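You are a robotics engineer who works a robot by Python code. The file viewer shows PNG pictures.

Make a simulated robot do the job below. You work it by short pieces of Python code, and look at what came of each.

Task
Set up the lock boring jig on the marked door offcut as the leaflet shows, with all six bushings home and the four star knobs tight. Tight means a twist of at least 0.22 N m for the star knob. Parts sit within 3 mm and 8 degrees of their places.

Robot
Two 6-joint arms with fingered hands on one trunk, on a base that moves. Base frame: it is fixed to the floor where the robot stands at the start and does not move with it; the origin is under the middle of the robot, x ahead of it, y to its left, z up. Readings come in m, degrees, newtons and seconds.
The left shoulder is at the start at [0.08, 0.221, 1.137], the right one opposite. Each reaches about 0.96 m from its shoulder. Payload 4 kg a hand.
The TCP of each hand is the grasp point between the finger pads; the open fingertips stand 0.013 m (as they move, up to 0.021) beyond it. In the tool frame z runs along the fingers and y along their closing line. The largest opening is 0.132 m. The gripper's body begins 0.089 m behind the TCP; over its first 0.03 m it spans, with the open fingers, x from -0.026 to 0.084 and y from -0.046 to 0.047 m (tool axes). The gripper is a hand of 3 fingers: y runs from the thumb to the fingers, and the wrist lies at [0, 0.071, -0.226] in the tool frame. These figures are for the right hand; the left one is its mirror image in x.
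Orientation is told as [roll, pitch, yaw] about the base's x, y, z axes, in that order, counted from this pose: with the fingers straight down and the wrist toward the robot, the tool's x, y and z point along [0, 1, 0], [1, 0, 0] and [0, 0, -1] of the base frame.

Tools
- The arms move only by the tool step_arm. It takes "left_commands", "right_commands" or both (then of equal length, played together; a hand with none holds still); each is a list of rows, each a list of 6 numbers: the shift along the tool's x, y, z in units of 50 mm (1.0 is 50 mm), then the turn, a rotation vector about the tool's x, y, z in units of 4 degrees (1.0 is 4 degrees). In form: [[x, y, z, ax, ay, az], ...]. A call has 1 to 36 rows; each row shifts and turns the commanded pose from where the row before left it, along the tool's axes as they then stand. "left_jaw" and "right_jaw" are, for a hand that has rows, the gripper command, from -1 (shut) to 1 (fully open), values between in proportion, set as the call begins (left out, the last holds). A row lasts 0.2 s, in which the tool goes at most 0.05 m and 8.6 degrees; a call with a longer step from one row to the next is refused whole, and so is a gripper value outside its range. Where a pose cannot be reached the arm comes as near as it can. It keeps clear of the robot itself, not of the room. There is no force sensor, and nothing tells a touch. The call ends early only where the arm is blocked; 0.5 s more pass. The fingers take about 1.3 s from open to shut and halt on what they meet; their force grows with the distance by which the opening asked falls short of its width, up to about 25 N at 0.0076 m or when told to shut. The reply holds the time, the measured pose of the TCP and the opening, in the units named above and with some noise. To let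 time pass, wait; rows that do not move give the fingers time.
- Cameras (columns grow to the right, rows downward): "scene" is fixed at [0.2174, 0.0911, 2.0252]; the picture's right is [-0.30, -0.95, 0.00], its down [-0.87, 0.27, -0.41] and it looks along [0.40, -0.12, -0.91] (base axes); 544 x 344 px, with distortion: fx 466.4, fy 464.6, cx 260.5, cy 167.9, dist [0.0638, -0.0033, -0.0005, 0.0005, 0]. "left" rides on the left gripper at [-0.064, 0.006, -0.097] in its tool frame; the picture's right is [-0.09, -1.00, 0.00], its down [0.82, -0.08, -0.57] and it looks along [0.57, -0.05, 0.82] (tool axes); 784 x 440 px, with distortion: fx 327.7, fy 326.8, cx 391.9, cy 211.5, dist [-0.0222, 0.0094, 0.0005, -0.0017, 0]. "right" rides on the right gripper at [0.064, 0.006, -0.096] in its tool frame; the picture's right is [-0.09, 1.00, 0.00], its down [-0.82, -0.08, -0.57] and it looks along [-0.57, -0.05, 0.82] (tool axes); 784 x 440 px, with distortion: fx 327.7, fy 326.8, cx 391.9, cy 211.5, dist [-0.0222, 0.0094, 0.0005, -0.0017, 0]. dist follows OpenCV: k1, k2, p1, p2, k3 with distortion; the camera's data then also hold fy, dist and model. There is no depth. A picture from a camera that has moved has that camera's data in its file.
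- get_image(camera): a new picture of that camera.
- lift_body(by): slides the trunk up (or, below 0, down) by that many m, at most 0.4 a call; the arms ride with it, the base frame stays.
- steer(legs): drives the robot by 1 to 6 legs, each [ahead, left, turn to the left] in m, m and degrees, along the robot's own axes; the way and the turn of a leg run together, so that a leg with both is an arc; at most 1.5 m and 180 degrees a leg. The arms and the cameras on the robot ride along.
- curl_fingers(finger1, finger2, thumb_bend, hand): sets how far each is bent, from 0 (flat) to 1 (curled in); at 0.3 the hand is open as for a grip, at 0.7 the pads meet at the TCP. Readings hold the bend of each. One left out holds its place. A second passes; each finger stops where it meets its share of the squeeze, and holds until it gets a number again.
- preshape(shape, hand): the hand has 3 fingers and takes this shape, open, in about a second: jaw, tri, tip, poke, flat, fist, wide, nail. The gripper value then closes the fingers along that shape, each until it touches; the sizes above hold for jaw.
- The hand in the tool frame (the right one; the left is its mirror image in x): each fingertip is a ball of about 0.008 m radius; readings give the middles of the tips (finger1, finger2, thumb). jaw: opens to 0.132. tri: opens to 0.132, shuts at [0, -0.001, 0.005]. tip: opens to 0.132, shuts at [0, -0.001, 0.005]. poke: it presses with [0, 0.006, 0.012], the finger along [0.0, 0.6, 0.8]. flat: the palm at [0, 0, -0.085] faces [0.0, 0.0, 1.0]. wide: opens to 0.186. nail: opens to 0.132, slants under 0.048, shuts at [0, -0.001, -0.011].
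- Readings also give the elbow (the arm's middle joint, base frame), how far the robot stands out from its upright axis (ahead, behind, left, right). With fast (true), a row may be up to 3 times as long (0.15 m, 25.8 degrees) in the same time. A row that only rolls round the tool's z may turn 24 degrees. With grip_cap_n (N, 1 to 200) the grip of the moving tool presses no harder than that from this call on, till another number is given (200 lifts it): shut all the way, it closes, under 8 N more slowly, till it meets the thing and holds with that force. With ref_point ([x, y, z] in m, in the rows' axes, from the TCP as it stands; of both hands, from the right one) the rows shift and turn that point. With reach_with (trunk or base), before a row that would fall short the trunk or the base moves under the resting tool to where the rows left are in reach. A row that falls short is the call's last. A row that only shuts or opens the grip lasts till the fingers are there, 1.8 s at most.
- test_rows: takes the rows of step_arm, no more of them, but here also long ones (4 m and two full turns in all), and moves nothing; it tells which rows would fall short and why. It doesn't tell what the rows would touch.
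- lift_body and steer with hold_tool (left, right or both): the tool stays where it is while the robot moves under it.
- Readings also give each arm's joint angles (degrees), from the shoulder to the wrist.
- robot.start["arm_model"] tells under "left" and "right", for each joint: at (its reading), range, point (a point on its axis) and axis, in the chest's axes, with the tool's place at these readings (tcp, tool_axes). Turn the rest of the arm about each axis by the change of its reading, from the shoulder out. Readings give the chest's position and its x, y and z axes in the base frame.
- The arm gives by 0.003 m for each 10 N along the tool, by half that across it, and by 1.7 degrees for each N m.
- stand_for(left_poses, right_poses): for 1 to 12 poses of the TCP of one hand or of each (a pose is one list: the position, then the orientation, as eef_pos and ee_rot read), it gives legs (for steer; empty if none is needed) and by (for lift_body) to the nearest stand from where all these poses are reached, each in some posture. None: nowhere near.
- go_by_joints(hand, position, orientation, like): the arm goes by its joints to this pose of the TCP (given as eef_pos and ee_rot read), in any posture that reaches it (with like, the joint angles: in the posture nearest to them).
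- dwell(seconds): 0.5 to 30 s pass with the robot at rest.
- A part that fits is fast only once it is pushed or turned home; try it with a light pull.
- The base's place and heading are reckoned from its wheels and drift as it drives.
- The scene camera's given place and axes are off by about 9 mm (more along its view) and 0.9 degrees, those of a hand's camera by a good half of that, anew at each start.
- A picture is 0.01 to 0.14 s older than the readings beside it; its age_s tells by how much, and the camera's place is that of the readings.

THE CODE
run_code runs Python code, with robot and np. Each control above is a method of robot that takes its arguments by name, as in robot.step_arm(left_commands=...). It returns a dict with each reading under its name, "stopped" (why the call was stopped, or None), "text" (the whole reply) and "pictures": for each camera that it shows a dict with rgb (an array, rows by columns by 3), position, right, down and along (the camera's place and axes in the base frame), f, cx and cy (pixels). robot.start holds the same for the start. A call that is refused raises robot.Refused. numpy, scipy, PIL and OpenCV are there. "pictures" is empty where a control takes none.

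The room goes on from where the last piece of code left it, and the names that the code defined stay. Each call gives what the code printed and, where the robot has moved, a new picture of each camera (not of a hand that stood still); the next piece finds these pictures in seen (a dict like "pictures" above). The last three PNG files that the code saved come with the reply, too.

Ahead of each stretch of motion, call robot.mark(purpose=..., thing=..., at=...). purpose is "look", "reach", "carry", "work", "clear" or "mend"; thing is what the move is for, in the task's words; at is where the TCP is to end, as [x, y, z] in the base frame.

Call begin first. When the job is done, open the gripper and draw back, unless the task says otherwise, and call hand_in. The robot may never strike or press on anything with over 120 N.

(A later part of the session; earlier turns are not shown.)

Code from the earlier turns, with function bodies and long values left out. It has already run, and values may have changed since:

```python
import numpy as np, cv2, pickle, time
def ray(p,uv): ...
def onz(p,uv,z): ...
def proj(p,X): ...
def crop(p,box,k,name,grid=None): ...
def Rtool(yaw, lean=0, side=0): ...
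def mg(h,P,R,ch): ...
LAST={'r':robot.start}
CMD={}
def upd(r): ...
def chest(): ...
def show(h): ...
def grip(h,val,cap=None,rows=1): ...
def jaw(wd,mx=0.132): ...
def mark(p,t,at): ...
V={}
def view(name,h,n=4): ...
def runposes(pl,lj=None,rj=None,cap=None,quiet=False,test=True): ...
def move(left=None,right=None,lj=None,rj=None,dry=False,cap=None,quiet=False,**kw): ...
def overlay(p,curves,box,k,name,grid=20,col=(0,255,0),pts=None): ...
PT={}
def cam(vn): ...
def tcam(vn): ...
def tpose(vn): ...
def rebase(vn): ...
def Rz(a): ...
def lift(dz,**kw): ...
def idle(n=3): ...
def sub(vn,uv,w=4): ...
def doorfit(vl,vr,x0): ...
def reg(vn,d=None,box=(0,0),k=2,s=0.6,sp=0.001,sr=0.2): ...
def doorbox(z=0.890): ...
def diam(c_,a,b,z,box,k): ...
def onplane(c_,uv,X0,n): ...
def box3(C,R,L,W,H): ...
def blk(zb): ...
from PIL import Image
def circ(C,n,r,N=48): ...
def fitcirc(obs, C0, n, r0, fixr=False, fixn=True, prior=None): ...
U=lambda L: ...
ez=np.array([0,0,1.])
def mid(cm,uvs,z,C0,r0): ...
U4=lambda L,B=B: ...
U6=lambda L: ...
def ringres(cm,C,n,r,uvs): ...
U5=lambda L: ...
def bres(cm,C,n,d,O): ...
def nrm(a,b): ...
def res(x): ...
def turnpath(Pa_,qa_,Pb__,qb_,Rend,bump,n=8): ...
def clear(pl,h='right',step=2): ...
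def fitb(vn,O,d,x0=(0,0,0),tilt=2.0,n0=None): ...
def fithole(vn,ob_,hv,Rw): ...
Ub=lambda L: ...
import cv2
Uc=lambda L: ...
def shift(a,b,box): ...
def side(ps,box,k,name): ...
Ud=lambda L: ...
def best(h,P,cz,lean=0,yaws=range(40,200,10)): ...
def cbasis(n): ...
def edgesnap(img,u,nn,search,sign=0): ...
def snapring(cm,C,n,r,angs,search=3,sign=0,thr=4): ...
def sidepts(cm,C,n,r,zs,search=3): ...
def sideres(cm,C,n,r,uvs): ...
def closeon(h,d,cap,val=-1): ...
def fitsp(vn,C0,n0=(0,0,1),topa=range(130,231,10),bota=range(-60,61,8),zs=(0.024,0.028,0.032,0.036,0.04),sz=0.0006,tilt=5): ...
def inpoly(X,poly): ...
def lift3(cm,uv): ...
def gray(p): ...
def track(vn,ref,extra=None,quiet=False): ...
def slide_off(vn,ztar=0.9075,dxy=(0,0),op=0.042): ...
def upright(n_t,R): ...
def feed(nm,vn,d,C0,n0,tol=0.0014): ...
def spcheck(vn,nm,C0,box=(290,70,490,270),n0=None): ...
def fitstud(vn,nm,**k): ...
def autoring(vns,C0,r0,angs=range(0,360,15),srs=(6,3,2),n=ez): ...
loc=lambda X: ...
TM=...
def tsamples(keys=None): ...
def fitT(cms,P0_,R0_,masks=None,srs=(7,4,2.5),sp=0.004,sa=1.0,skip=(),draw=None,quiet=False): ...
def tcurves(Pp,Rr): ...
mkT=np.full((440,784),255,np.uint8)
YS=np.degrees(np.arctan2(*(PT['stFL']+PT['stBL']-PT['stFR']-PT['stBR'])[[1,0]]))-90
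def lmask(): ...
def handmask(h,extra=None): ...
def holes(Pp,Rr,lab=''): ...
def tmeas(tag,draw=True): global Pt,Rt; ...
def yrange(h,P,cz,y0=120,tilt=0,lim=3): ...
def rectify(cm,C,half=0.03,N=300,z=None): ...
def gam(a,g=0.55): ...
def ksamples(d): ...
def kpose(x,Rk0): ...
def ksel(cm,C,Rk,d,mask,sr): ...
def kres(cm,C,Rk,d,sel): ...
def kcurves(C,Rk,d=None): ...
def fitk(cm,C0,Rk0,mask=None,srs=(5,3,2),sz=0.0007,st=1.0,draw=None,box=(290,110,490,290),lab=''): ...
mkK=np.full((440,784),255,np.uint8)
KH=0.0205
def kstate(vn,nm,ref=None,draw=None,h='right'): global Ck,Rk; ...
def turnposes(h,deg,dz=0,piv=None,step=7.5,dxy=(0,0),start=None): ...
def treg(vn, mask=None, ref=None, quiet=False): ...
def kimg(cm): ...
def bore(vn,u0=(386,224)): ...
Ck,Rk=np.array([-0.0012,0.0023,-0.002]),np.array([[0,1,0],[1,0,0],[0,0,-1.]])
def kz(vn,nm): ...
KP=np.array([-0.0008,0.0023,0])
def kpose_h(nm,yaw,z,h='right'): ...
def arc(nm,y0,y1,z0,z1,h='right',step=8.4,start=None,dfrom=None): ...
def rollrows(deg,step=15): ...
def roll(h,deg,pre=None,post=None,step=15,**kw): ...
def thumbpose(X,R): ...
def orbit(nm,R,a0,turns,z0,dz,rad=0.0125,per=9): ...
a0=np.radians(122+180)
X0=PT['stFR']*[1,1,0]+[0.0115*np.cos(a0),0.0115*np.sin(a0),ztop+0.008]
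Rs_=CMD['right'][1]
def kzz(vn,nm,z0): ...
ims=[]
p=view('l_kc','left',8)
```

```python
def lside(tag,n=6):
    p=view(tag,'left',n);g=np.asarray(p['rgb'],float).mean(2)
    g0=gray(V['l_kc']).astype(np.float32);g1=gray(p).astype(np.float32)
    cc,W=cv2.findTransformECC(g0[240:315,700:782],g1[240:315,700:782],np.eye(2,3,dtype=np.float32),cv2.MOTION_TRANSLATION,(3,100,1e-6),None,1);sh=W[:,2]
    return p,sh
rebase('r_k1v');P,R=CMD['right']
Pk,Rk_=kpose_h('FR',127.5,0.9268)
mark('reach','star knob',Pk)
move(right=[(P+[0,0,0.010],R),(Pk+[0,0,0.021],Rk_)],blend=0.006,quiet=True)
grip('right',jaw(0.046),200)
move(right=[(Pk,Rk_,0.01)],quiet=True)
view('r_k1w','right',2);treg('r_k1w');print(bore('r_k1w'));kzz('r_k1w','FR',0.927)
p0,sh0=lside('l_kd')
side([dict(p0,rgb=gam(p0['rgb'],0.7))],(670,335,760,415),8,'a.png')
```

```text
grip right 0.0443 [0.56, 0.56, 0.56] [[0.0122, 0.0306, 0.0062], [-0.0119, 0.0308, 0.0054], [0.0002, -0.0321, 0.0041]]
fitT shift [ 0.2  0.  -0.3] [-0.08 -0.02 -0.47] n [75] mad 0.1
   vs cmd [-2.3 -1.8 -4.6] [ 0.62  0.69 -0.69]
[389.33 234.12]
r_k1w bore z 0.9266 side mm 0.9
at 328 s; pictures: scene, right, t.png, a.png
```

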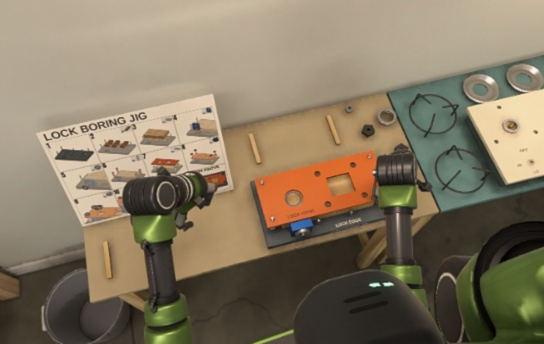

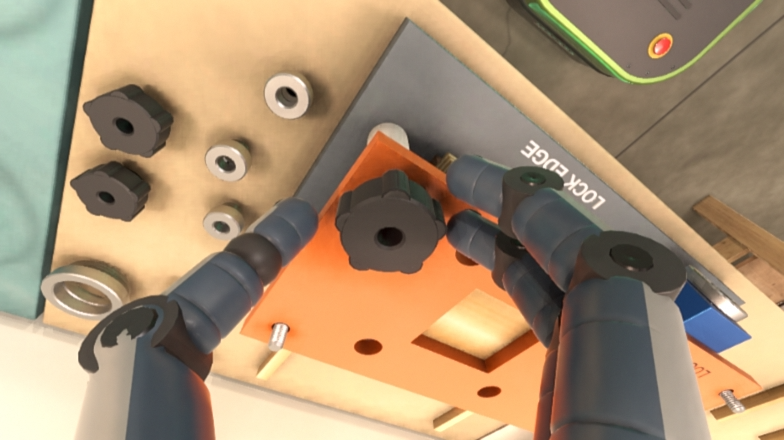

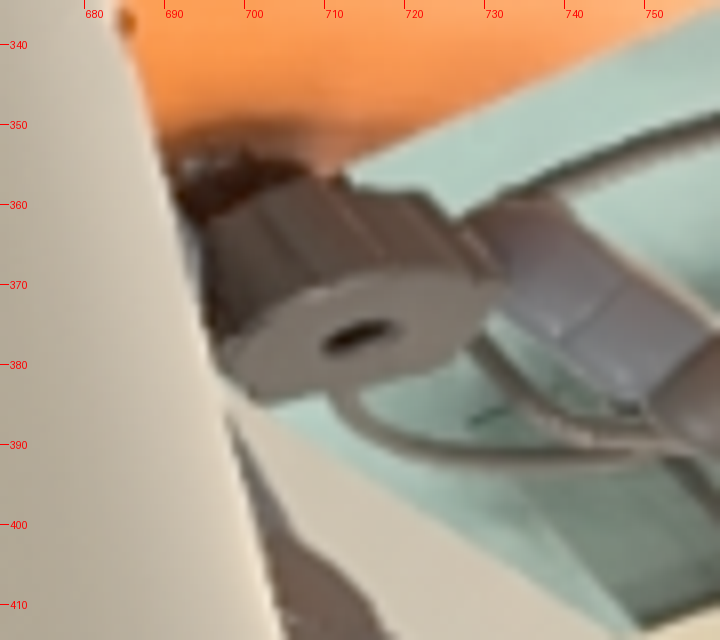

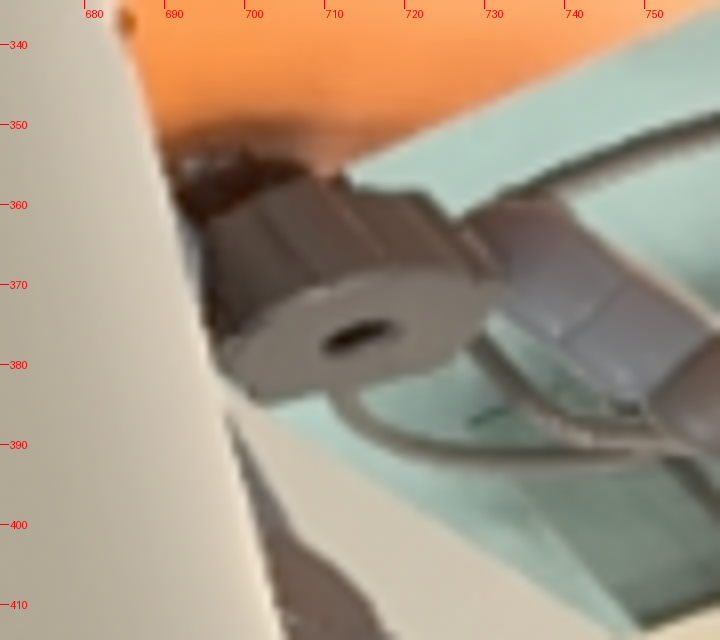

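```python
def borepx(vn,X):
    cm=cam(vn);g=np.asarray(V[vn]['rgb'],float).mean(2);u0=np.ravel(proj(cm,X));ring=np.asarray(proj(cm,circ(X,ez,0.007)));u=u0
    for it in range(3):
        m0=np.zeros(g.shape,np.uint8);cv2.fillPoly(m0,[np.round(ring+u-u0).astype(np.int32)],1)
        yy,xx=np.nonzero(m0);w=g[yy,xx];hi,lo=np.percentile(w,80),np.percentile(w,10);m=np.clip((lo+(hi-lo)*0.62-w)/((hi-lo)*0.25),0,1);u=np.array([(m*xx).sum(),(m*yy).sum()])/m.sum()
    return u
def kxy(vn,nm,ztop):
    u=borepx(vn,PT['st'+nm]*[1,1,0]+[0,0,ztop-0.0007]);return np.ravel(onz(cam(vn),u,ztop-0.0007))
rebase('r_k1w');X=kxy('r_k1w','FR',0.9278);print(X-PT['stFR'])
Rk_=Rtool(127.5);Pk=X*[1,1,0]+[0,0,0.9278-0.0017]-Rk_@KP
move(right=[(Pk,Rk_)],quiet=True)
view('r_k1x','right',2);track('r_k1x','r_k1w');print(bore('r_k1x'))
mark('work','star knob',Pk)
grip('right',-1,12)
view('r_k1y','right',2);track('r_k1y','r_k1x');print(bore('r_k1y'))
P,R=CMD['right'];runposes({'right':[(P+[0,0,0.001],R),(P+[0,0,0.002],R)]},quiet=True)
view('r_k1z','right',2);track('r_k1z','r_k1y');print(bore('r_k1z'))
```

```text
[-0.0009  0.0005  0.014 ]
track r_k1x 144 mad px 0.08 moved [1.2 3.2 3.5] cmd [-0.9  0.5 -0.7] rot [-0.31 -0.96  1.06]
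[382.97 223.54]
grip right 0.0271 [0.63, 0.62, 0.61] [[0.0122, 0.0207, 0.0047], [-0.0121, 0.02, 0.0049], [-0.0001, -0.0223, 0.0033]]
track r_k1y 179 mad px 0.05 moved [-0.1 -0.2 -0.6] cmd [0. 0. 0.] rot [ 0.07  0.07 -0.1 ]
[383.25 225.1 ]
track r_k1z 183 mad px 0.04 moved [ 0.2 -0.5  0.5] cmd [0. 0. 2.] rot [0.06 0.03 0.02]
[384.73 224.56]
at 331 s; pictures: scene, right
```

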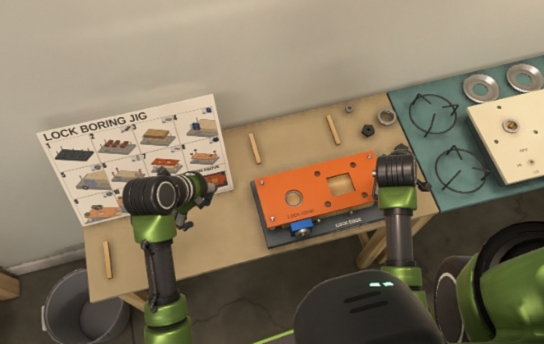

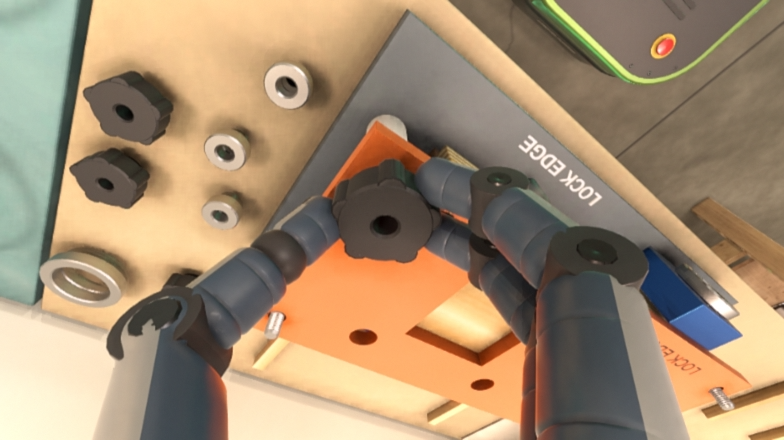

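```python
def lbore(tag):
    p,sh=lside(tag);g=np.asarray(p['rgb'],float).mean(2);u=np.array([714.3,376.5])+sh
    for it in range(4):
        yy,xx=np.mgrid[360:392,696:732];dx,dy=xx-u[0],yy-u[1];a=dx*0.92-dy*0.39;b=dx*0.39+dy*0.92;m0=(a/7.5)**2+(b/3.6)**2<1;w=g[360:392,696:732];hi=np.percentile(w[m0],85);m=np.clip(hi*0.9-w,0,None)*m0;u=np.array([(m*xx).sum(),(m*yy).sum()])/m.sum()
    return (u-sh).round(2)
cm=cam('l_kc');print('px per mm down',np.ravel(proj(cm,PT['stFR']+[0,0,0.014]))-np.ravel(proj(cm,PT['stFR']+[0,0,0.015])))
print(lbore('l_x'))
roll('right',-72,pre=[0,0,0.046,0,0,0]);view('r_x1','right',1);treg('r_x1');print(bore('r_x1'),LAST['r']['right_fingertips'])
for i in range(3):
    grip('right',jaw(0.045),200);roll('right',72);print('side',lbore('l_x'))
    if i==2: break
    grip('right',-1,12);roll('right',-72,pre=[0,0,0.005,0,0,0]);view('r_x1','right',1);treg('r_x1');print(bore('r_x1'))
view('r_k1A','right',3);track('r_k1A','r_k1x');kz('r_k1x','FR');kz('r_k1A','FR')
```

```text
px per mm down [-0.7297 -0.8686]
[714.58 377.19]
fitT shift [-0.5 -0.4 -1. ] [-0.08 -0.08 -0.16] n [62] mad 0.25
   vs cmd [ 1.  -0.1 -0.9] [ 0.2  -0.3   0.49]
[384.99 225.02] [[0.0122, 0.0207, 0.0047], [-0.0117, 0.0209, 0.0052], [-0.0005, -0.0216, 0.0044]]
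grip right 0.0432 [0.56, 0.56, 0.57] [[0.0122, 0.0305, 0.0055], [-0.0116, 0.0313, 0.0059], [-0.0005, -0.0315, 0.0039]]
side [714.32 377.07]
grip right 0.0265 [0.63, 0.62, 0.62] [[0.0117, 0.0199, 0.0054], [-0.0119, 0.021, 0.0053], [0.0001, -0.0207, 0.0033]]
fitT shift [ 0.1 -1.4  0.3] [ 0.01 -0.08 -0.23] n [61] mad 0.22
   vs cmd [ 0.5 -0.  -0.8] [0.29 0.15 0.35]
[385.89 226.01]
grip right 0.0444 [0.56, 0.56, 0.56] [[0.012, 0.0299, 0.0052], [-0.0113, 0.03, 0.0056], [-0.0005, -0.0306, 0.0037]]
side [714.13 376.87]
grip right 0.0269 [0.62, 0.62, 0.62] [[0.0122, 0.021, 0.0045], [-0.0113, 0.0216, 0.0051], [0.0, -0.0215, 0.0037]]
fitT shift [-1.  -1.2 -1.4] [-0.03 -0.1  -0.28] n [63] mad 0.28
   vs cmd [ 0.5  0.1 -0.4] [ 0.3  -0.38  0.13]
[385.56 225.01]
grip right 0.0458 [0.57, 0.56, 0.56] [[0.0116, 0.0302, 0.0047], [-0.0123, 0.0312, 0.0055], [-0.0006, -0.0313, 0.0046]]
side [713.95 376.62]
track r_k1A 177 mad px 0.05 moved [ 0.2 -1.2 -0.2] cmd [ 0.   0.  -0.8] rot [-0.38 -0.13  0.03]
r_k1x bore z 0.9265 side mm 0.9
r_k1A bore z 0.9257 side mm 0.9
at 349 s; pictures: scene, right
```

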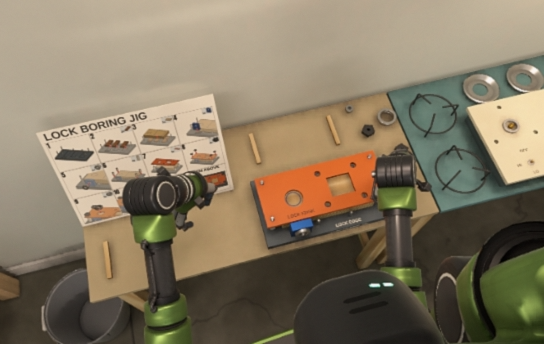

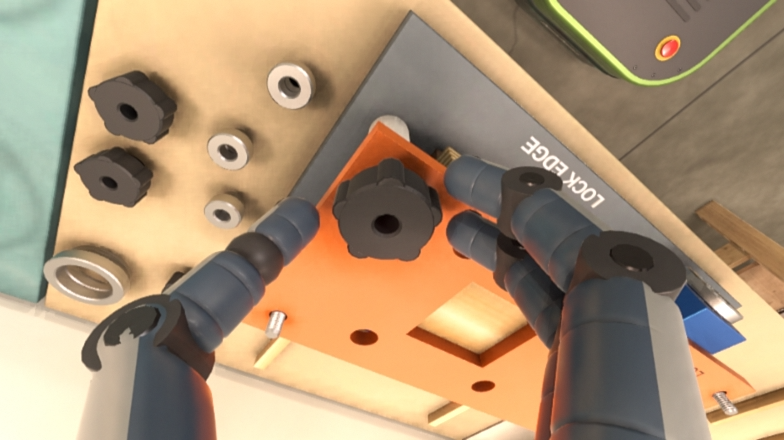

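```python
for cz in(1.52,1.55,1.58):
  for tl in(-6,0,6):
    s_=''
    for h,k in[('right','FR'),('right','BR'),('left','FL'),('left','BL')]:
        r_1=yrange(h,PT['st'+k]+[0,0,0.010],cz,100,tl,lim=2)
        s_+=f"{h[0]}{k}:{(r_1[0][0],r_1[1][0],r_1[1][0]-r_1[0][0]) if r_1 else None} "
    print(cz,tl,s_)
```

```text
1.52 -6 rFR:(43, 127, 84) rBR:(34, 130, 96) lFL:(16, 130, 114) lBL:(-200, 139, 339) 
1.52 0 rFR:(46, 133, 87) rBR:(40, 139, 99) lFL:(22, 133, 111) lBL:(13, 139, 126) 
1.52 6 rFR:(52, 139, 87) rBR:(43, 142, 99) lFL:(25, 133, 108) lBL:(31, 139, 108) 
1.55 -6 rFR:(31, 127, 96) rBR:(19, 133, 114) lFL:(1, 133, 132) lBL:(4, 139, 135) 
1.55 0 rFR:(40, 136, 96) rBR:(25, 139, 114) lFL:(10, 133, 123) lBL:(34, 139, 105) 
1.55 6 rFR:(46, 139, 93) rBR:(28, 145, 117) lFL:(13, 133, 120) lBL:(46, 139, 93) 
1.58 -6 rFR:(19, 130, 111) rBR:(16, 133, 117) lFL:(-200, 133, 333) lBL:(40, 139, 99) 
1.58 0 rFR:(28, 136, 108) rBR:(13, 139, 126) lFL:(-26, 133, 159) lBL:(52, 139, 87) 
1.58 6 rFR:(37, 142, 105) rBR:(10, 145, 135) lFL:(-32, 133, 165) lBL:(58, 142, 84)
at 349 s; pictures: none, as the robot has not moved
```

```python
KN={'kn2':(np.array([0.6149,-0.4669,0.8421]),50.4),'kn3':(np.array([0.6717,-0.4703,0.8421]),50.5),'kn4':(np.array([0.7608,-0.4064,0.8421]),84.8)}
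for k,(X,ph) in KN.items():
    print(k,[(yw,mg('right',X-[0,0,.0015],Rtool(yw),chest()[0])) for yw in(ph,ph+72)])
print([ (yw,mg('right',KN['kn4'][0]-[0,0,.0015],Rtool(yw),chest()[0])) for yw in(90,95,100)])
```

```text
kn2 [(50.4, ([22, 25], [[26, 24, 55, 141, 90, 107], [26, 24, 55, -39, -90, -73]])), (122.4, ([6, 27], [[31, 10, 75, 158, 50, 36], [31, 10, 75, -22, -50, -144]]))]
kn3 [(50.5, ([22, 27], [[24, 39, 29, 141, 83, 116], [24, 39, 29, -39, -83, -64]])), (122.5, ([9, 33], [[28, 19, 62, 154, 48, 41], [28, 19, 62, -26, -48, -139]]))]
kn4 [(84.8, ([], [])), (156.8, ([-13, -5], [[21, 28, 48, 178, 36, 3], [21, 28, 48, -2, -36, -177]]))]
[(90, ([], [])), (95, ([15, 15], [[15, 45, 17, 134, 56, 94], [15, 45, 17, -46, -57, -86]])), (100, ([23, 24], [[16, 41, 26, 136, 56, 87], [16, 41, 26, -44, -56, -93]]))]
at 349 s; pictures: none, as the robot has not moved
```

```python
PTp=np.array([0.6103,-0.1961,0.9015]);RTp=Rz(YS+0.17)
_kimg=kimg
def kimg(cm):
    a=np.asarray(cm['rgb'],float);return np.stack([a.mean(2)*0.9,(a[...,0]-a[...,2])*1.0,0*a[...,0]],-1)
def pickknob(k,yaw,via,tag):
    global Ck,Rk
    X,ph=KN[k];Rg=Rtool(yaw);Pg=X-Rg@KP+[0,0,-0.0015]
    mark('reach','star knob',Pg)
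    if via is not None: move(right=via+[(Pg+[0,0,0.05],Rg),(Pg+[0,0,0.018],Rg,0.015)],blend=0.025,rj=jaw(0.048))
    view(tag,'right',3);Tp,TR=tpose(tag)
    Ck,Rk=fitk(tcam(tag),TR.T@(X-Tp),TR.T@Rz(yaw),None,sz=0.0005,st=0.3,srs=(7,4,2))
    dt=Ck-np.array([-0.001,0.0024,-0.0015]);P,R=CMD['right'];dph=np.degrees(np.arctan2(Rk[0,0],Rk[1,0]));print('dt',dt,'phase',dph)
    assert np.linalg.norm(dt[:2])<0.008 and abs(dph)<10
    move(right=[(P+TR@dt,Rz(dph)@R,0.01)],quiet=True)
    grip('right',-1,10)
    view(tag+'g','right',2)
    Ck,Rk=fitk(tcam(tag+'g'),np.array([-0.001,0.0024,-0.002]),np.array([[0,1,0],[1,0,0],[0,0,-1.]]),mkK,draw='a.png');print(bore(tag+'g'))
rebase('r_k1A');P,R=CMD['right']
pickknob('kn2',50.4,[(P+[0,0,0.035],R),(KN['kn2'][0]+[-0.01,0.02,0.10],Rtool(70))],'r_k2')
```

```text
right t 352.8 P [ 0.6132 -0.4678  0.8561] rpy [0.7, -0.2, 50.8] w 0.0468 err mm [ 0.4  0.4 -2.5] deg [0.6 0.4 0.4] q [26.9, 23.1, 0.0, 59.5, 141.4, 92.6, 103.7] chest [0.1212, 0.0378, 1.4946]
 knob [-2.   2.2 14.2] dphase 0.1 up [ 0.013  0.003 -1.   ] n 60 mad 0.1
dt [-0.001  -0.0002  0.0157] phase -0.18791338216088846
grip right 0.0271 [0.61, 0.61, 0.63] [[0.0126, 0.0226, 0.0049], [-0.0122, 0.0228, 0.0056], [-0.001, -0.0197, 0.0041]]
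 knob [-1.2  4.1 -1.5] dphase 1.5 up [-0.001 -0.003 -1.   ] n 34 mad 0.17
[391.02 223.23]
at 356 s; pictures: scene, right, a.png
```

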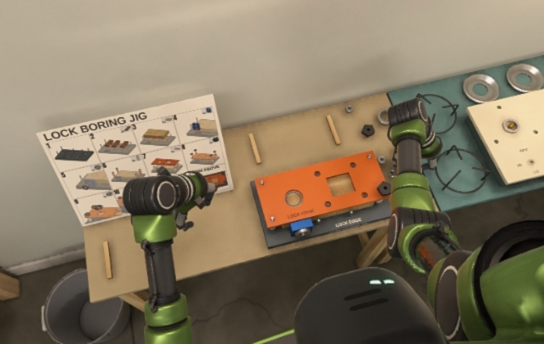

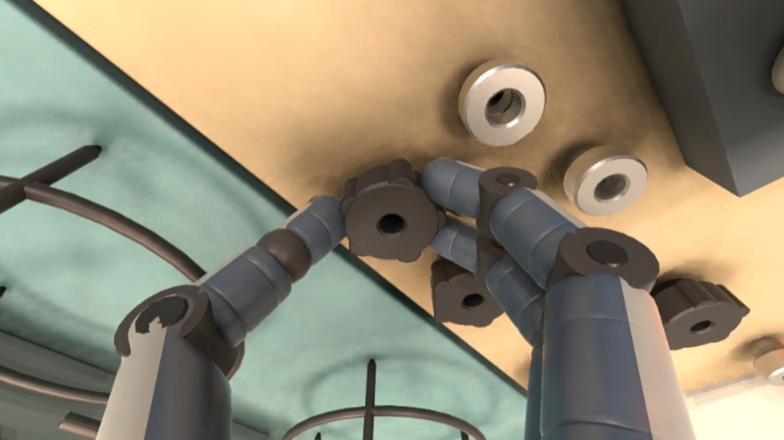

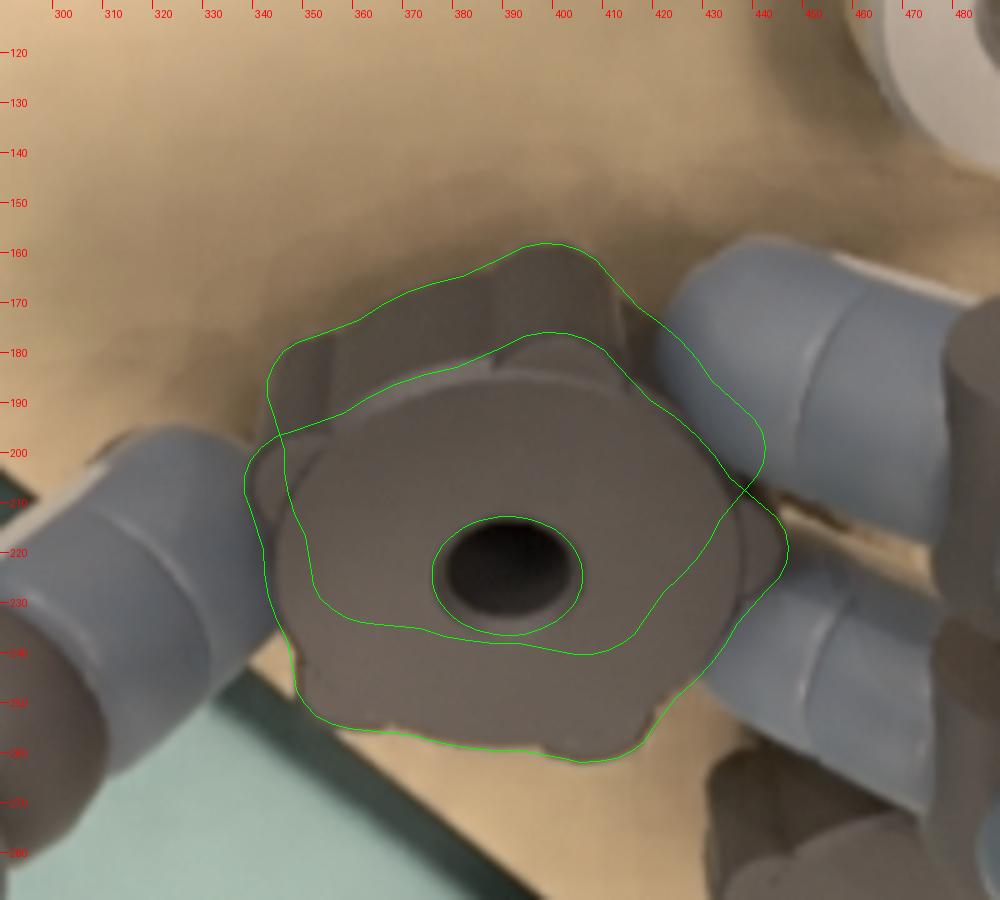

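```python
def carryknob(nm,yaw,tag,via=None):
    P,R=CMD['right'];ob_t=Ck+[0,0,KH];Rq=Rtool(yaw);Pq=PT['st'+nm]+[0,0,0.0055]-Rq@ob_t
    y0=np.degrees(np.arctan2(R[1,1],R[0,1]));u_=(P-Pq)*[1,1,0];u_/=np.linalg.norm(u_)
    wp=[(P+[0,0,0.02],R,0.02),(P+[0,0.005,0.118],Rtool(y0+min(25,(yaw-y0)*0.5)))]+(via or [])+[(Pq+0.012*u_+[0,0,0.018],Rq),(Pq,Rq,0.008)]
    mark('carry','star knob',Pq);move(right=wp,blend=0.025);view(tag,'right',3)
def kd(vn,nm,gv):
    # hub position from the in-hand fit, shifted by the bore's drift in the picture
    tc=tcam(vn);u1,u0=bore(vn),bore(gv);dd=np.ravel(onz(tc,u1,Ck[2]))-np.ravel(onz(tc,u0,Ck[2]));Tp,TR=tpose(vn)
    hb=Tp+TR@(Ck+dd+[0,0,KH]);d=PT['st'+nm]-hb;print('   stud-hub',(d*1000).round(1),'bore drift px',(u1-u0).round(1),'vs cmd',((Tp-V[vn]['cmd'][0])*1000).round(1));return d
carryknob('FL',170,'r_k2h');treg('r_k2h');d=kd('r_k2h','FL','r_k2g')
overlay(cam('r_k2h'),tcurves(PTp,RTp)+[circ(PT['st'+k]*[1,1,0]+[0,0,z],ez,0.0038) for k in('FL','BL') for z in(0.9015,0.913)]+[PT[k][None] for k in('bFL','bBL')],(0,0,784,440),2,'a.png',None)
overlay(cam('r_k2h'),[circ(PT['stFL']*[1,1,0]+[0,0,PTp[2]],ez,0.0037),circ(PTp+RTp@TM['cFL'],ez,0.0047)],(355,140,415,190),12,'b.png',10)
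```

```text
right t 360.8 P [ 0.5696 -0.0459  0.9391] rpy [-0.3, -0.3, 170.4] w 0.0267 err mm [-1.9 -0.4  1.6] deg [0.3 0.2 0.4] q [-25.8, -6.5, 0.0, 110.9, 157.2, 71.5, 36.3] chest [0.1197, 0.0398, 1.4955]
fitT shift [0.5 1.2 0.5] [-0.1  0.2  0. ] n [47] mad 0.13
   vs cmd [0.1 0.4 2.2] [0.52 0.13 0.39]
   stud-hub [-0.4 -1.1 -7.8] bore drift px [-0.5  1.3] vs cmd [0.1 0.4 2.2]
at 361 s; pictures: scene, right, a.png, b.png
```

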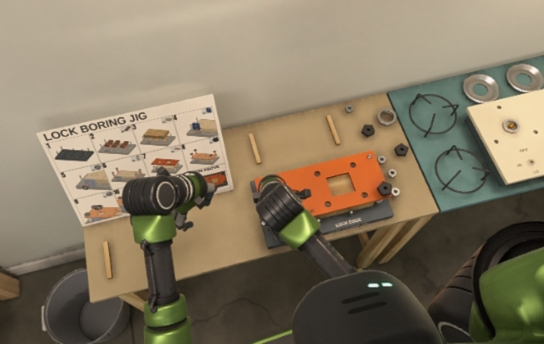

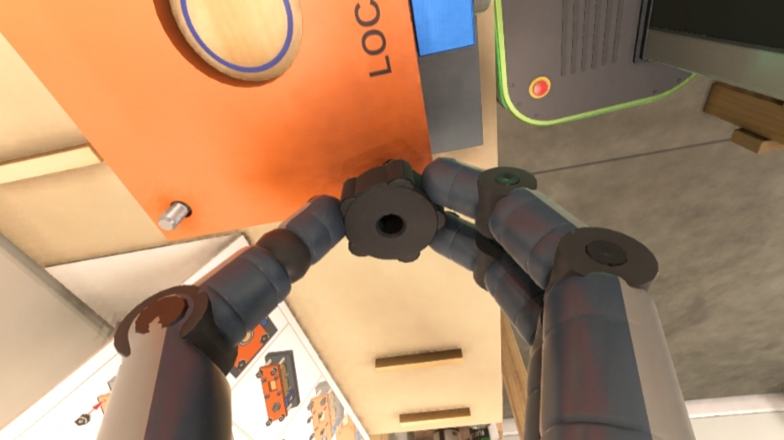

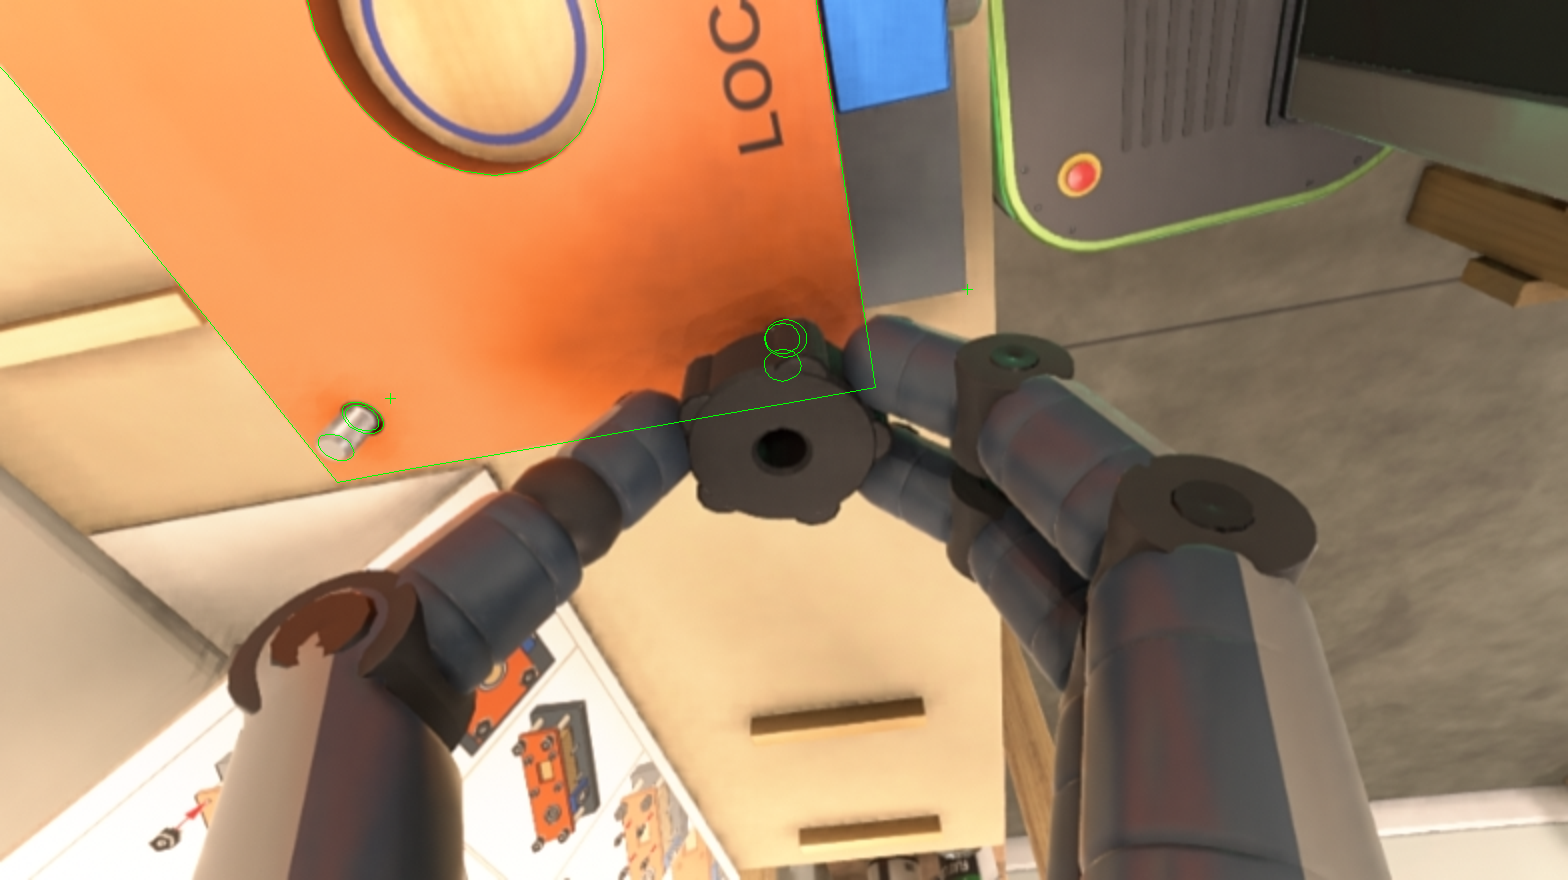

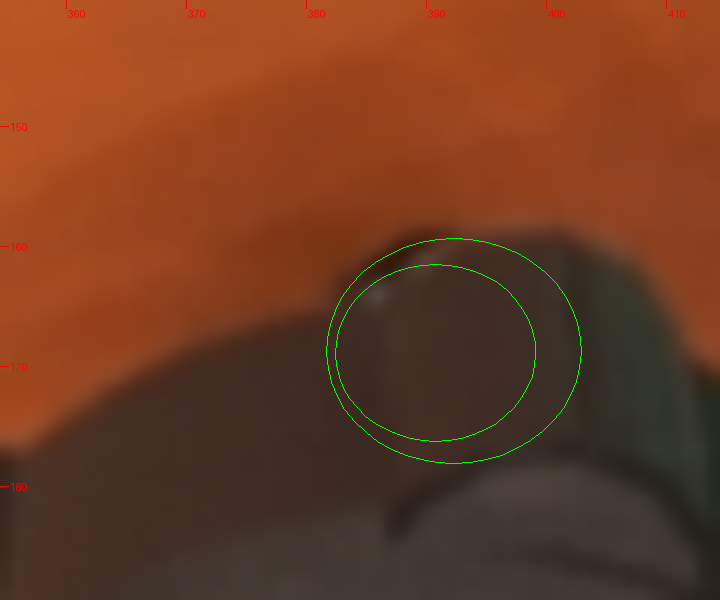

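```python
def feedknob(nm,tag,gv,d):
    P,R=CMD['right'];zz=min(d[2]+0.0025,0)
    runposes({'right':[(P+d*[.85,.85,0]+[0,0,zz*a],R) for a in(0.35,0.8,1)]},quiet=True)
    view(tag+'i','right',2);track(tag+'i',tag+'h');d=kd(tag+'i',nm,gv)
    assert np.linalg.norm(d[:2])<0.002
    P,R=CMD['right'];T_=-d[2];dd=d*[.8,.8,0];pv=Ck*[1,1,0];Q=P+R@pv
    pl=[(Q+dd+[0,0,-z]-Rz(a)@R@pv,Rz(a)@R) for z,a in[(0.2*T_,0),(0.7*T_,0),(T_+0.0006,-2),(T_+0.002,-6),(T_+0.0033,-9)]]
    runposes({'right':pl},quiet=True)
    view(tag+'j','right',2);treg(tag+'j',ref=tag+'i',quiet=True);return kd(tag+'j',nm,gv)
d=feedknob('FL','r_k2','r_k2g',d)
```

```text
track r_k2i 75 mad px 0.09 moved [-0.7 -1.6 -5.2] cmd [-0.4 -0.9 -5.3] rot [-0.11  0.17 -0.02]
   stud-hub [ 0.3  0.6 -2.6] bore drift px [-0.5  1.3] vs cmd [-0.2 -0.3  2.3]
   stud-hub [-0.3 -0.6  5.1] bore drift px [-1.4  1.7] vs cmd [-0.3  0.4  0.5]
at 363 s; pictures: scene, right
```

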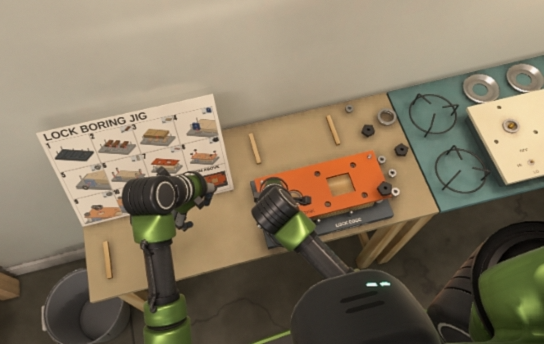

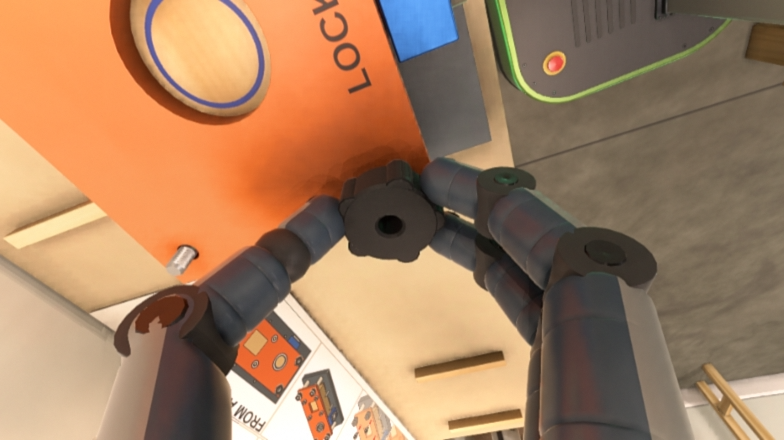

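```python
import inspect
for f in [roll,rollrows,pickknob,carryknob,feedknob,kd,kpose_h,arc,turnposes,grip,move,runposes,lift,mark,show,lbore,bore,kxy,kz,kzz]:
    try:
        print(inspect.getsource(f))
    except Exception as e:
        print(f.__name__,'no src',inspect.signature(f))
show()
```

```text
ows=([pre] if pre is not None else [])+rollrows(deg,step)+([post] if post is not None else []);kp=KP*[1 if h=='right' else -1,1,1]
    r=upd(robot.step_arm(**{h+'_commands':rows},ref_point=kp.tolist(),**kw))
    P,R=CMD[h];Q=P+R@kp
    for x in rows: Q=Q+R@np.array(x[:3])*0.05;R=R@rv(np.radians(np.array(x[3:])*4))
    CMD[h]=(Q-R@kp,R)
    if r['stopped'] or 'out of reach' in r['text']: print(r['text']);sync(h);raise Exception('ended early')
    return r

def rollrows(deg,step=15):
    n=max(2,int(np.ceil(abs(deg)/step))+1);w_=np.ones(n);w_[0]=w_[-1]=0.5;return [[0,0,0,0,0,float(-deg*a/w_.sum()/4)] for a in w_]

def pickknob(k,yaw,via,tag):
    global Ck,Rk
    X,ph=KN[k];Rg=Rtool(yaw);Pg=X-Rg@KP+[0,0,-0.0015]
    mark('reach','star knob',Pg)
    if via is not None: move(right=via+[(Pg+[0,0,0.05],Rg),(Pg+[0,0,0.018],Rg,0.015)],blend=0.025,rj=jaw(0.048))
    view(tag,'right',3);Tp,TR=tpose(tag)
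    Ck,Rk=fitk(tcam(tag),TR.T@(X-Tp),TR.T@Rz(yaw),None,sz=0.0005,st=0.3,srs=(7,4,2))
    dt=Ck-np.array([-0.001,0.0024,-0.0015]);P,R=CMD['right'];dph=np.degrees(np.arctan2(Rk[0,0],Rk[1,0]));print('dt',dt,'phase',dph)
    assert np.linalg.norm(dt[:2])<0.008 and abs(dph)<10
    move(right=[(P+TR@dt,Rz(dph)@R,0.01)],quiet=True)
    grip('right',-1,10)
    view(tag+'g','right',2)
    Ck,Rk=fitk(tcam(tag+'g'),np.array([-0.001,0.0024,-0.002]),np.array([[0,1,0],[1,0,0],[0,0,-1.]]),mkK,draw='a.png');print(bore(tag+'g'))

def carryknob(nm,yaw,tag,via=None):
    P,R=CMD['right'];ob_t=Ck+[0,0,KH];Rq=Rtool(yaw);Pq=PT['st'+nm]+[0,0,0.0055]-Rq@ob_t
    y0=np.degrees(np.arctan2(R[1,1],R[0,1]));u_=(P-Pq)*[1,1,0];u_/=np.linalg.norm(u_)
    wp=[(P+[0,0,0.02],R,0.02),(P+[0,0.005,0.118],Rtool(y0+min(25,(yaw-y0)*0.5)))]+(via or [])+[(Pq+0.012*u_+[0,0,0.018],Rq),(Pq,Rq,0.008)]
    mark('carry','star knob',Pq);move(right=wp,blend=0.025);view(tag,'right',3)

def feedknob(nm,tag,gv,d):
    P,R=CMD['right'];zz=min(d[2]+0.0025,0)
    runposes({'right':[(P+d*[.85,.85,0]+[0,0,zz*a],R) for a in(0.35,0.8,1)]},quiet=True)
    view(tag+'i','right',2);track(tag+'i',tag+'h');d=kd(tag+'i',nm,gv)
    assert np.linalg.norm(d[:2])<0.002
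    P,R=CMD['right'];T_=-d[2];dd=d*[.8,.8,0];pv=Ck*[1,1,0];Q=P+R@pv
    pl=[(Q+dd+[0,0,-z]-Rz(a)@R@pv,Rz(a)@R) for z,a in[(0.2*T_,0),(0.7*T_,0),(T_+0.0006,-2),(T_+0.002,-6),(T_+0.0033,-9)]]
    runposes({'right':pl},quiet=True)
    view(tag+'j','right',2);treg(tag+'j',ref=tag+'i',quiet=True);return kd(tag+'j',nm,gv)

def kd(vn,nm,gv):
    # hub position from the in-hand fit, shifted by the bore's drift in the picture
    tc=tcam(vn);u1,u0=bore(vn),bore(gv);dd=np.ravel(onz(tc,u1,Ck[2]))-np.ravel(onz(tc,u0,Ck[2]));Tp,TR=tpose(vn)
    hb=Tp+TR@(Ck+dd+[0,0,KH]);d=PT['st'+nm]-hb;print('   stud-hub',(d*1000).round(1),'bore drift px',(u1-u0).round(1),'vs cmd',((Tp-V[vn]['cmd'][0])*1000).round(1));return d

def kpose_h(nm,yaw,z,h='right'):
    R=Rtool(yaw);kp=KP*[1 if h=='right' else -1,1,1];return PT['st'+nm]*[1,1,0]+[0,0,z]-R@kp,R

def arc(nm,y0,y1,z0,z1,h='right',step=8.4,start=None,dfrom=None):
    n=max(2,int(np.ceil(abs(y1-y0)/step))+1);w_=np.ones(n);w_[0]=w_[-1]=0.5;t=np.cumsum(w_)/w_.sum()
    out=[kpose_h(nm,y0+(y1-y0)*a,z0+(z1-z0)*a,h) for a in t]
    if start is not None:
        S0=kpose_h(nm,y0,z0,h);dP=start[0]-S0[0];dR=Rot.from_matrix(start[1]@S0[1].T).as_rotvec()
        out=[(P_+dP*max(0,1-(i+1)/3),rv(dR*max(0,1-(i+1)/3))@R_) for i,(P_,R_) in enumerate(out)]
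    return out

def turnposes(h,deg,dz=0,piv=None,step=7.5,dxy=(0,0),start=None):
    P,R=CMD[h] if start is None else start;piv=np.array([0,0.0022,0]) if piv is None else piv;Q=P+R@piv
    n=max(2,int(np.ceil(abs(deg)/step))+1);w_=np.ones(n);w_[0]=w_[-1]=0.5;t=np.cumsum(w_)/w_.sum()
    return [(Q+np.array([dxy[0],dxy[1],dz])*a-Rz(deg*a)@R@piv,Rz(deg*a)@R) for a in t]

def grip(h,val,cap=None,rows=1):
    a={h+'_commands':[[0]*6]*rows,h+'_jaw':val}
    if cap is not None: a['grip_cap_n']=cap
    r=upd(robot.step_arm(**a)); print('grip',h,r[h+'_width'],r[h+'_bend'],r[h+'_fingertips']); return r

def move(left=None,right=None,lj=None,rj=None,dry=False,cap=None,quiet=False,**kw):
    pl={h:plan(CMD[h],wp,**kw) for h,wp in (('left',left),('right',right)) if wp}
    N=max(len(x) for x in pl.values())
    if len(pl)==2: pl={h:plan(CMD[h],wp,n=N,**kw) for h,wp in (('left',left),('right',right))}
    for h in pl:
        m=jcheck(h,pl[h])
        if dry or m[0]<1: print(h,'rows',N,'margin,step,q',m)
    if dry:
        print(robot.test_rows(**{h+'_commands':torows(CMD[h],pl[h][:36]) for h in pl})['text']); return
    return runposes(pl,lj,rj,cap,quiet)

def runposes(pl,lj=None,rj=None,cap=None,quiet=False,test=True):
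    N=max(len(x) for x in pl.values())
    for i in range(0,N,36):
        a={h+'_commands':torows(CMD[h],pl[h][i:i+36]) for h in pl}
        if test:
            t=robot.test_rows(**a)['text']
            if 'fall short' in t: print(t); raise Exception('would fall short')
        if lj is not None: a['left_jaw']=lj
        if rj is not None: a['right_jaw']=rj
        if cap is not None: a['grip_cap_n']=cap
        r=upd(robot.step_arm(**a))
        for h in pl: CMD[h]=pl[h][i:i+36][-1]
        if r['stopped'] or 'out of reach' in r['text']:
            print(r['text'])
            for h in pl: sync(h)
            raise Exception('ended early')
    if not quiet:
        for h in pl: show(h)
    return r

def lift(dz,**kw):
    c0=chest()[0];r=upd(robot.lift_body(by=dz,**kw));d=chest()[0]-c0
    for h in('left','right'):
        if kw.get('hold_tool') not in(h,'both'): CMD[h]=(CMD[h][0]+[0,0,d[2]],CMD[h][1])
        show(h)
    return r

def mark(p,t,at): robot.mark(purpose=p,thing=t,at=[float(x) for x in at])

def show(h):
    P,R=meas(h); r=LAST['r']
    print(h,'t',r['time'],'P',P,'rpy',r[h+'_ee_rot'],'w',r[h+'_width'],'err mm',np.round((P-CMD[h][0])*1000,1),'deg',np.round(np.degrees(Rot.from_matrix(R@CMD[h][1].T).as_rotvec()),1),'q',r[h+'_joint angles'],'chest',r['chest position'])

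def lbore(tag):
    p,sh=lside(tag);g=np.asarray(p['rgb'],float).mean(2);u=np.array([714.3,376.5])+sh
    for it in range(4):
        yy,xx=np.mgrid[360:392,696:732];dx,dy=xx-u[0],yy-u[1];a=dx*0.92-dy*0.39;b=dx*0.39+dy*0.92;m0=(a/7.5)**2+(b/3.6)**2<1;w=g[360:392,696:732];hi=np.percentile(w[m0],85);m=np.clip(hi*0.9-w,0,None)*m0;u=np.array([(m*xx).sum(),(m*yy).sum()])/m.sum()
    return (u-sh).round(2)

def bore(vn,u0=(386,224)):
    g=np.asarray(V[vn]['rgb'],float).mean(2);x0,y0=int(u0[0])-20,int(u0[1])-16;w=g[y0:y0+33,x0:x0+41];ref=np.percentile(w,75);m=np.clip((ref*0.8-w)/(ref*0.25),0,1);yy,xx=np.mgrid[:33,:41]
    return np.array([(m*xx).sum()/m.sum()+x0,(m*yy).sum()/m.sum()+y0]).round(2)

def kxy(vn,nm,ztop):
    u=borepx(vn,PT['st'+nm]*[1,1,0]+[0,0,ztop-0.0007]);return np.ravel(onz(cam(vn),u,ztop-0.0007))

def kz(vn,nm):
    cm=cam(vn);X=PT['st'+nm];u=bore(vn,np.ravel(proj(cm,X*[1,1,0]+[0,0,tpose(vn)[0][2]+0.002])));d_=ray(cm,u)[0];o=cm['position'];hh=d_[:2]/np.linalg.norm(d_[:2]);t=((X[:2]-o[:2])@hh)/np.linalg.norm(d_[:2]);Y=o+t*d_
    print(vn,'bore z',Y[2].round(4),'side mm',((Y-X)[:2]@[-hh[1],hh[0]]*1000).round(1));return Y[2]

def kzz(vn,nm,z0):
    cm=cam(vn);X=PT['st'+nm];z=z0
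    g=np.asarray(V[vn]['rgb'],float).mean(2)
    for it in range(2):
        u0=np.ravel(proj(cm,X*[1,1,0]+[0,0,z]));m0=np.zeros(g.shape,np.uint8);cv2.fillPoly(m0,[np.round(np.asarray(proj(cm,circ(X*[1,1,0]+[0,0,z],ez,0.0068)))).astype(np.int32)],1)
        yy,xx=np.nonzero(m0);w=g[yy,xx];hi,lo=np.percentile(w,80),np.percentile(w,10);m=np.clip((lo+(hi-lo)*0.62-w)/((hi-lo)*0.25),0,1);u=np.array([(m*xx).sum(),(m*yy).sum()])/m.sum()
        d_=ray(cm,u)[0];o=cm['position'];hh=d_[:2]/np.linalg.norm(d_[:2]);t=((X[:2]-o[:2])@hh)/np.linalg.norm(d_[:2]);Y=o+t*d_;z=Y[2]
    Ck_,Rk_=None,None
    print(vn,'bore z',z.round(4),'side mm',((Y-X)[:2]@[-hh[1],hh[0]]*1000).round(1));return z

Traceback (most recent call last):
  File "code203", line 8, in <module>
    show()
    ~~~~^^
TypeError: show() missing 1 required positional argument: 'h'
at 363 s; pictures: none, as the robot has not moved
```

```python
show('right');show('left')
view('r_k2j2','right',2)
print(Ck, KP)
print([k for k in V if 'k2' in k])
d=kd('r_k2j2','FL','r_k2g')
from PIL import Image
Image.fromarray(np.asarray(V['r_k2j2']['rgb'])).save('a.png')
```

```text
right t 363.2 P [ 0.5695 -0.0463  0.926 ] rpy [-0.4, -0.5, 161.4] w 0.0264 err mm [-1.5  0.2 -0.4] deg [0.5 0.3 0.4] q [-27.0, -6.0, 0.0, 108.3, 152.0, 74.0, 46.6] chest [0.1201, 0.0398, 1.4938]
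left t 363.2 P [0.6018 0.1313 1.0233] rpy [0.2, 0.2, 117.7] w 0.0459 err mm [1.8 1.3 0.3] deg [-0.3  0.1 -0.3] q [-10.2, 2.7, 0.0, 115.5, 30.7, -90.7, 136.1] chest [0.1201, 0.0398, 1.4938]
[-0.0012  0.0041 -0.0015] [-0.0008  0.0023  0.    ]
['L_k2', 'R_k2', 'L_k2in', 'r_k2', 'r_k2g', 'r_k2h', 'r_k2i', 'r_k2j', 'r_k2j2']
   stud-hub [ 0.4 -0.1  5.3] bore drift px [-1.4  1.7] vs cmd [-0.9 -0.   0.2]
at 363 s; pictures: a.png
```

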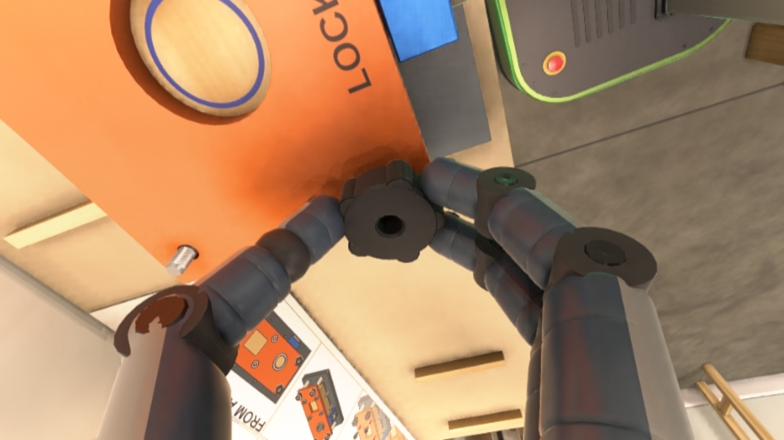

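```python
mark('work','star knob',CMD['right'][0]-[0,0,0.0025])
r=roll('right',-50,pre=[0,0,0.05,0,0,0],step=12)
show('right')
view('r_k2k','right',2);treg('r_k2k',ref='r_k2j');kd('r_k2k','FL','r_k2g');kzz('r_k2k','FL',0.927)
Image.fromarray(np.asarray(V['r_k2k']['rgb'])).save('a.png')
```

```text
right t 365.0 P [ 0.568  -0.0478  0.9256] rpy [-0.1, -0.4, 111.6] w 0.027 err mm [-1.2 -0.4  1.7] deg [0.4 0.1 0.6] q [-29.9, 2.2, 0.0, 99.3, 139.4, 104.0, 89.1] chest [0.1184, 0.0399, 1.4953]
fitT shift [-0.9 -0.7  0.1] [ 0.03 -0.13 -0.  ] n [74] mad 0.15
   vs cmd [-1.5  0.2  2.2] [ 0.41 -0.06  0.5 ]
   stud-hub [-0.8 -0.8  5.9] bore drift px [-0.7  2.3] vs cmd [-1.5  0.2  2.2]
r_k2k bore z 0.9277 side mm 0.4
at 365 s; pictures: scene, right, a.png
```

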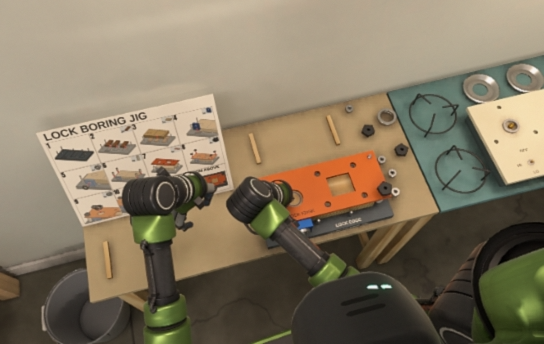

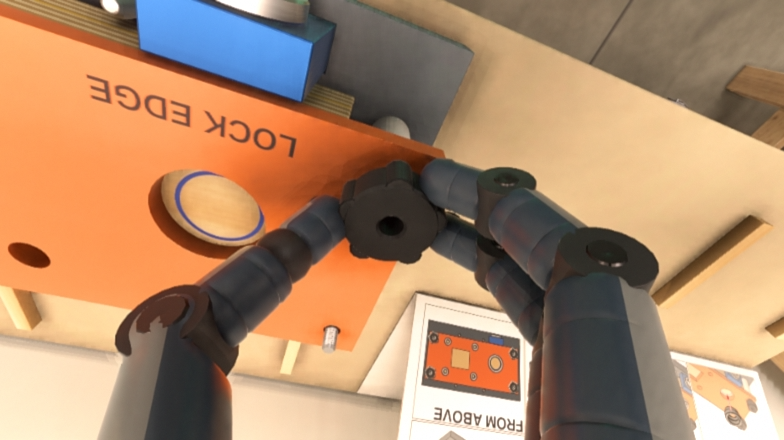

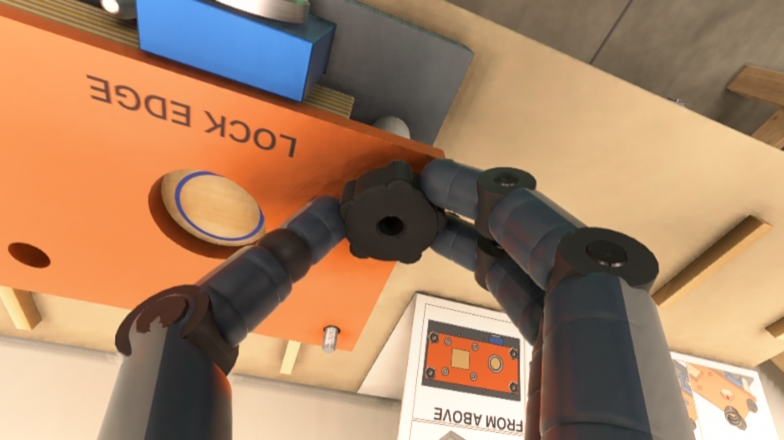

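```python
print(KN)
X,ph=KN['kn3'] if 'kn3' in KN else KN[3]
P,R=CMD['right']
for yaw in (122.5,):
    Rg=Rtool(yaw);Pg=X-Rg@KP+[0,0,-0.0015]
    wp=[(P+[0,0,0.04],R),(np.array([0.66,-0.42,0.965]),Rg),(Pg+[0,0,0.05],Rg),(Pg+[0,0,0.018],Rg,0.015),(Pg,Rg,0.01)]
    move(right=wp,blend=0.025,dry=True)
```

```text
{'kn2': (array([ 0.6149, -0.4669,  0.8421]), 50.4), 'kn3': (array([ 0.6717, -0.4703,  0.8421]), 50.5), 'kn4': (array([ 0.7608, -0.4064,  0.8421]), 84.8)}
right rows 18 margin,step,q (np.float64(6.4), np.float64(8.3), array([ 27.7,  20. ,   0. ,  61.2, 154.5,  48. ,  41.3]))
every row is in reach
right fingertips at the last pose, as now bent (base frame): [[0.651, -0.46, 0.835], [0.671, -0.446, 0.835], [0.684, -0.489, 0.835]]
at 365 s; pictures: scene
```

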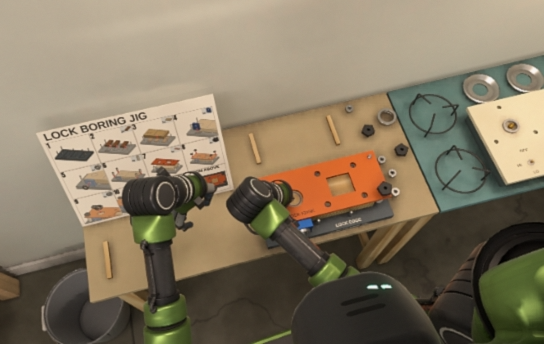

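```python
P,R=CMD['right']
mark('clear','star knob',P+[0,0,0.04])
runposes({'right':[(P+[0,0,0.001],R),(P+[0,0,0.002],R)]},rj=jaw(0.048),quiet=True)
P,R=CMD['right']
pickknob('kn3',122.5,[(P+[0,0,0.04],R),(np.array([0.66,-0.42,0.965]),Rtool(122.5))],'r_k3')
```

```text
right t 370.4 P [ 0.6748 -0.4724  0.8578] rpy [0.0, -0.6, 123.0] w 0.0488 err mm [ 2.5  0.3 -0.8] deg [0.5 0.3 0.5] q [28.1, 19.1, 0.0, 65.9, 156.9, 51.5, 38.1] chest [0.1205, 0.0396, 1.4951]
 knob [ 1.9  4.2 15.5] dphase 0.0 up [-0.     0.011 -1.   ] n 60 mad 0.13
dt [0.0029 0.0018 0.017 ] phase -0.3184206086092594
grip right 0.0277 [0.61, 0.62, 0.62] [[0.0122, 0.023, 0.0047], [-0.0122, 0.0221, 0.0045], [0.0008, -0.0206, 0.003]]
 knob [ 0.1  3.7 -3.1] dphase -0.9 up [ 0.001  0.014 -1.   ] n 34 mad 0.15
[389.77 222.79]
at 373 s; pictures: scene, right, a.png
```

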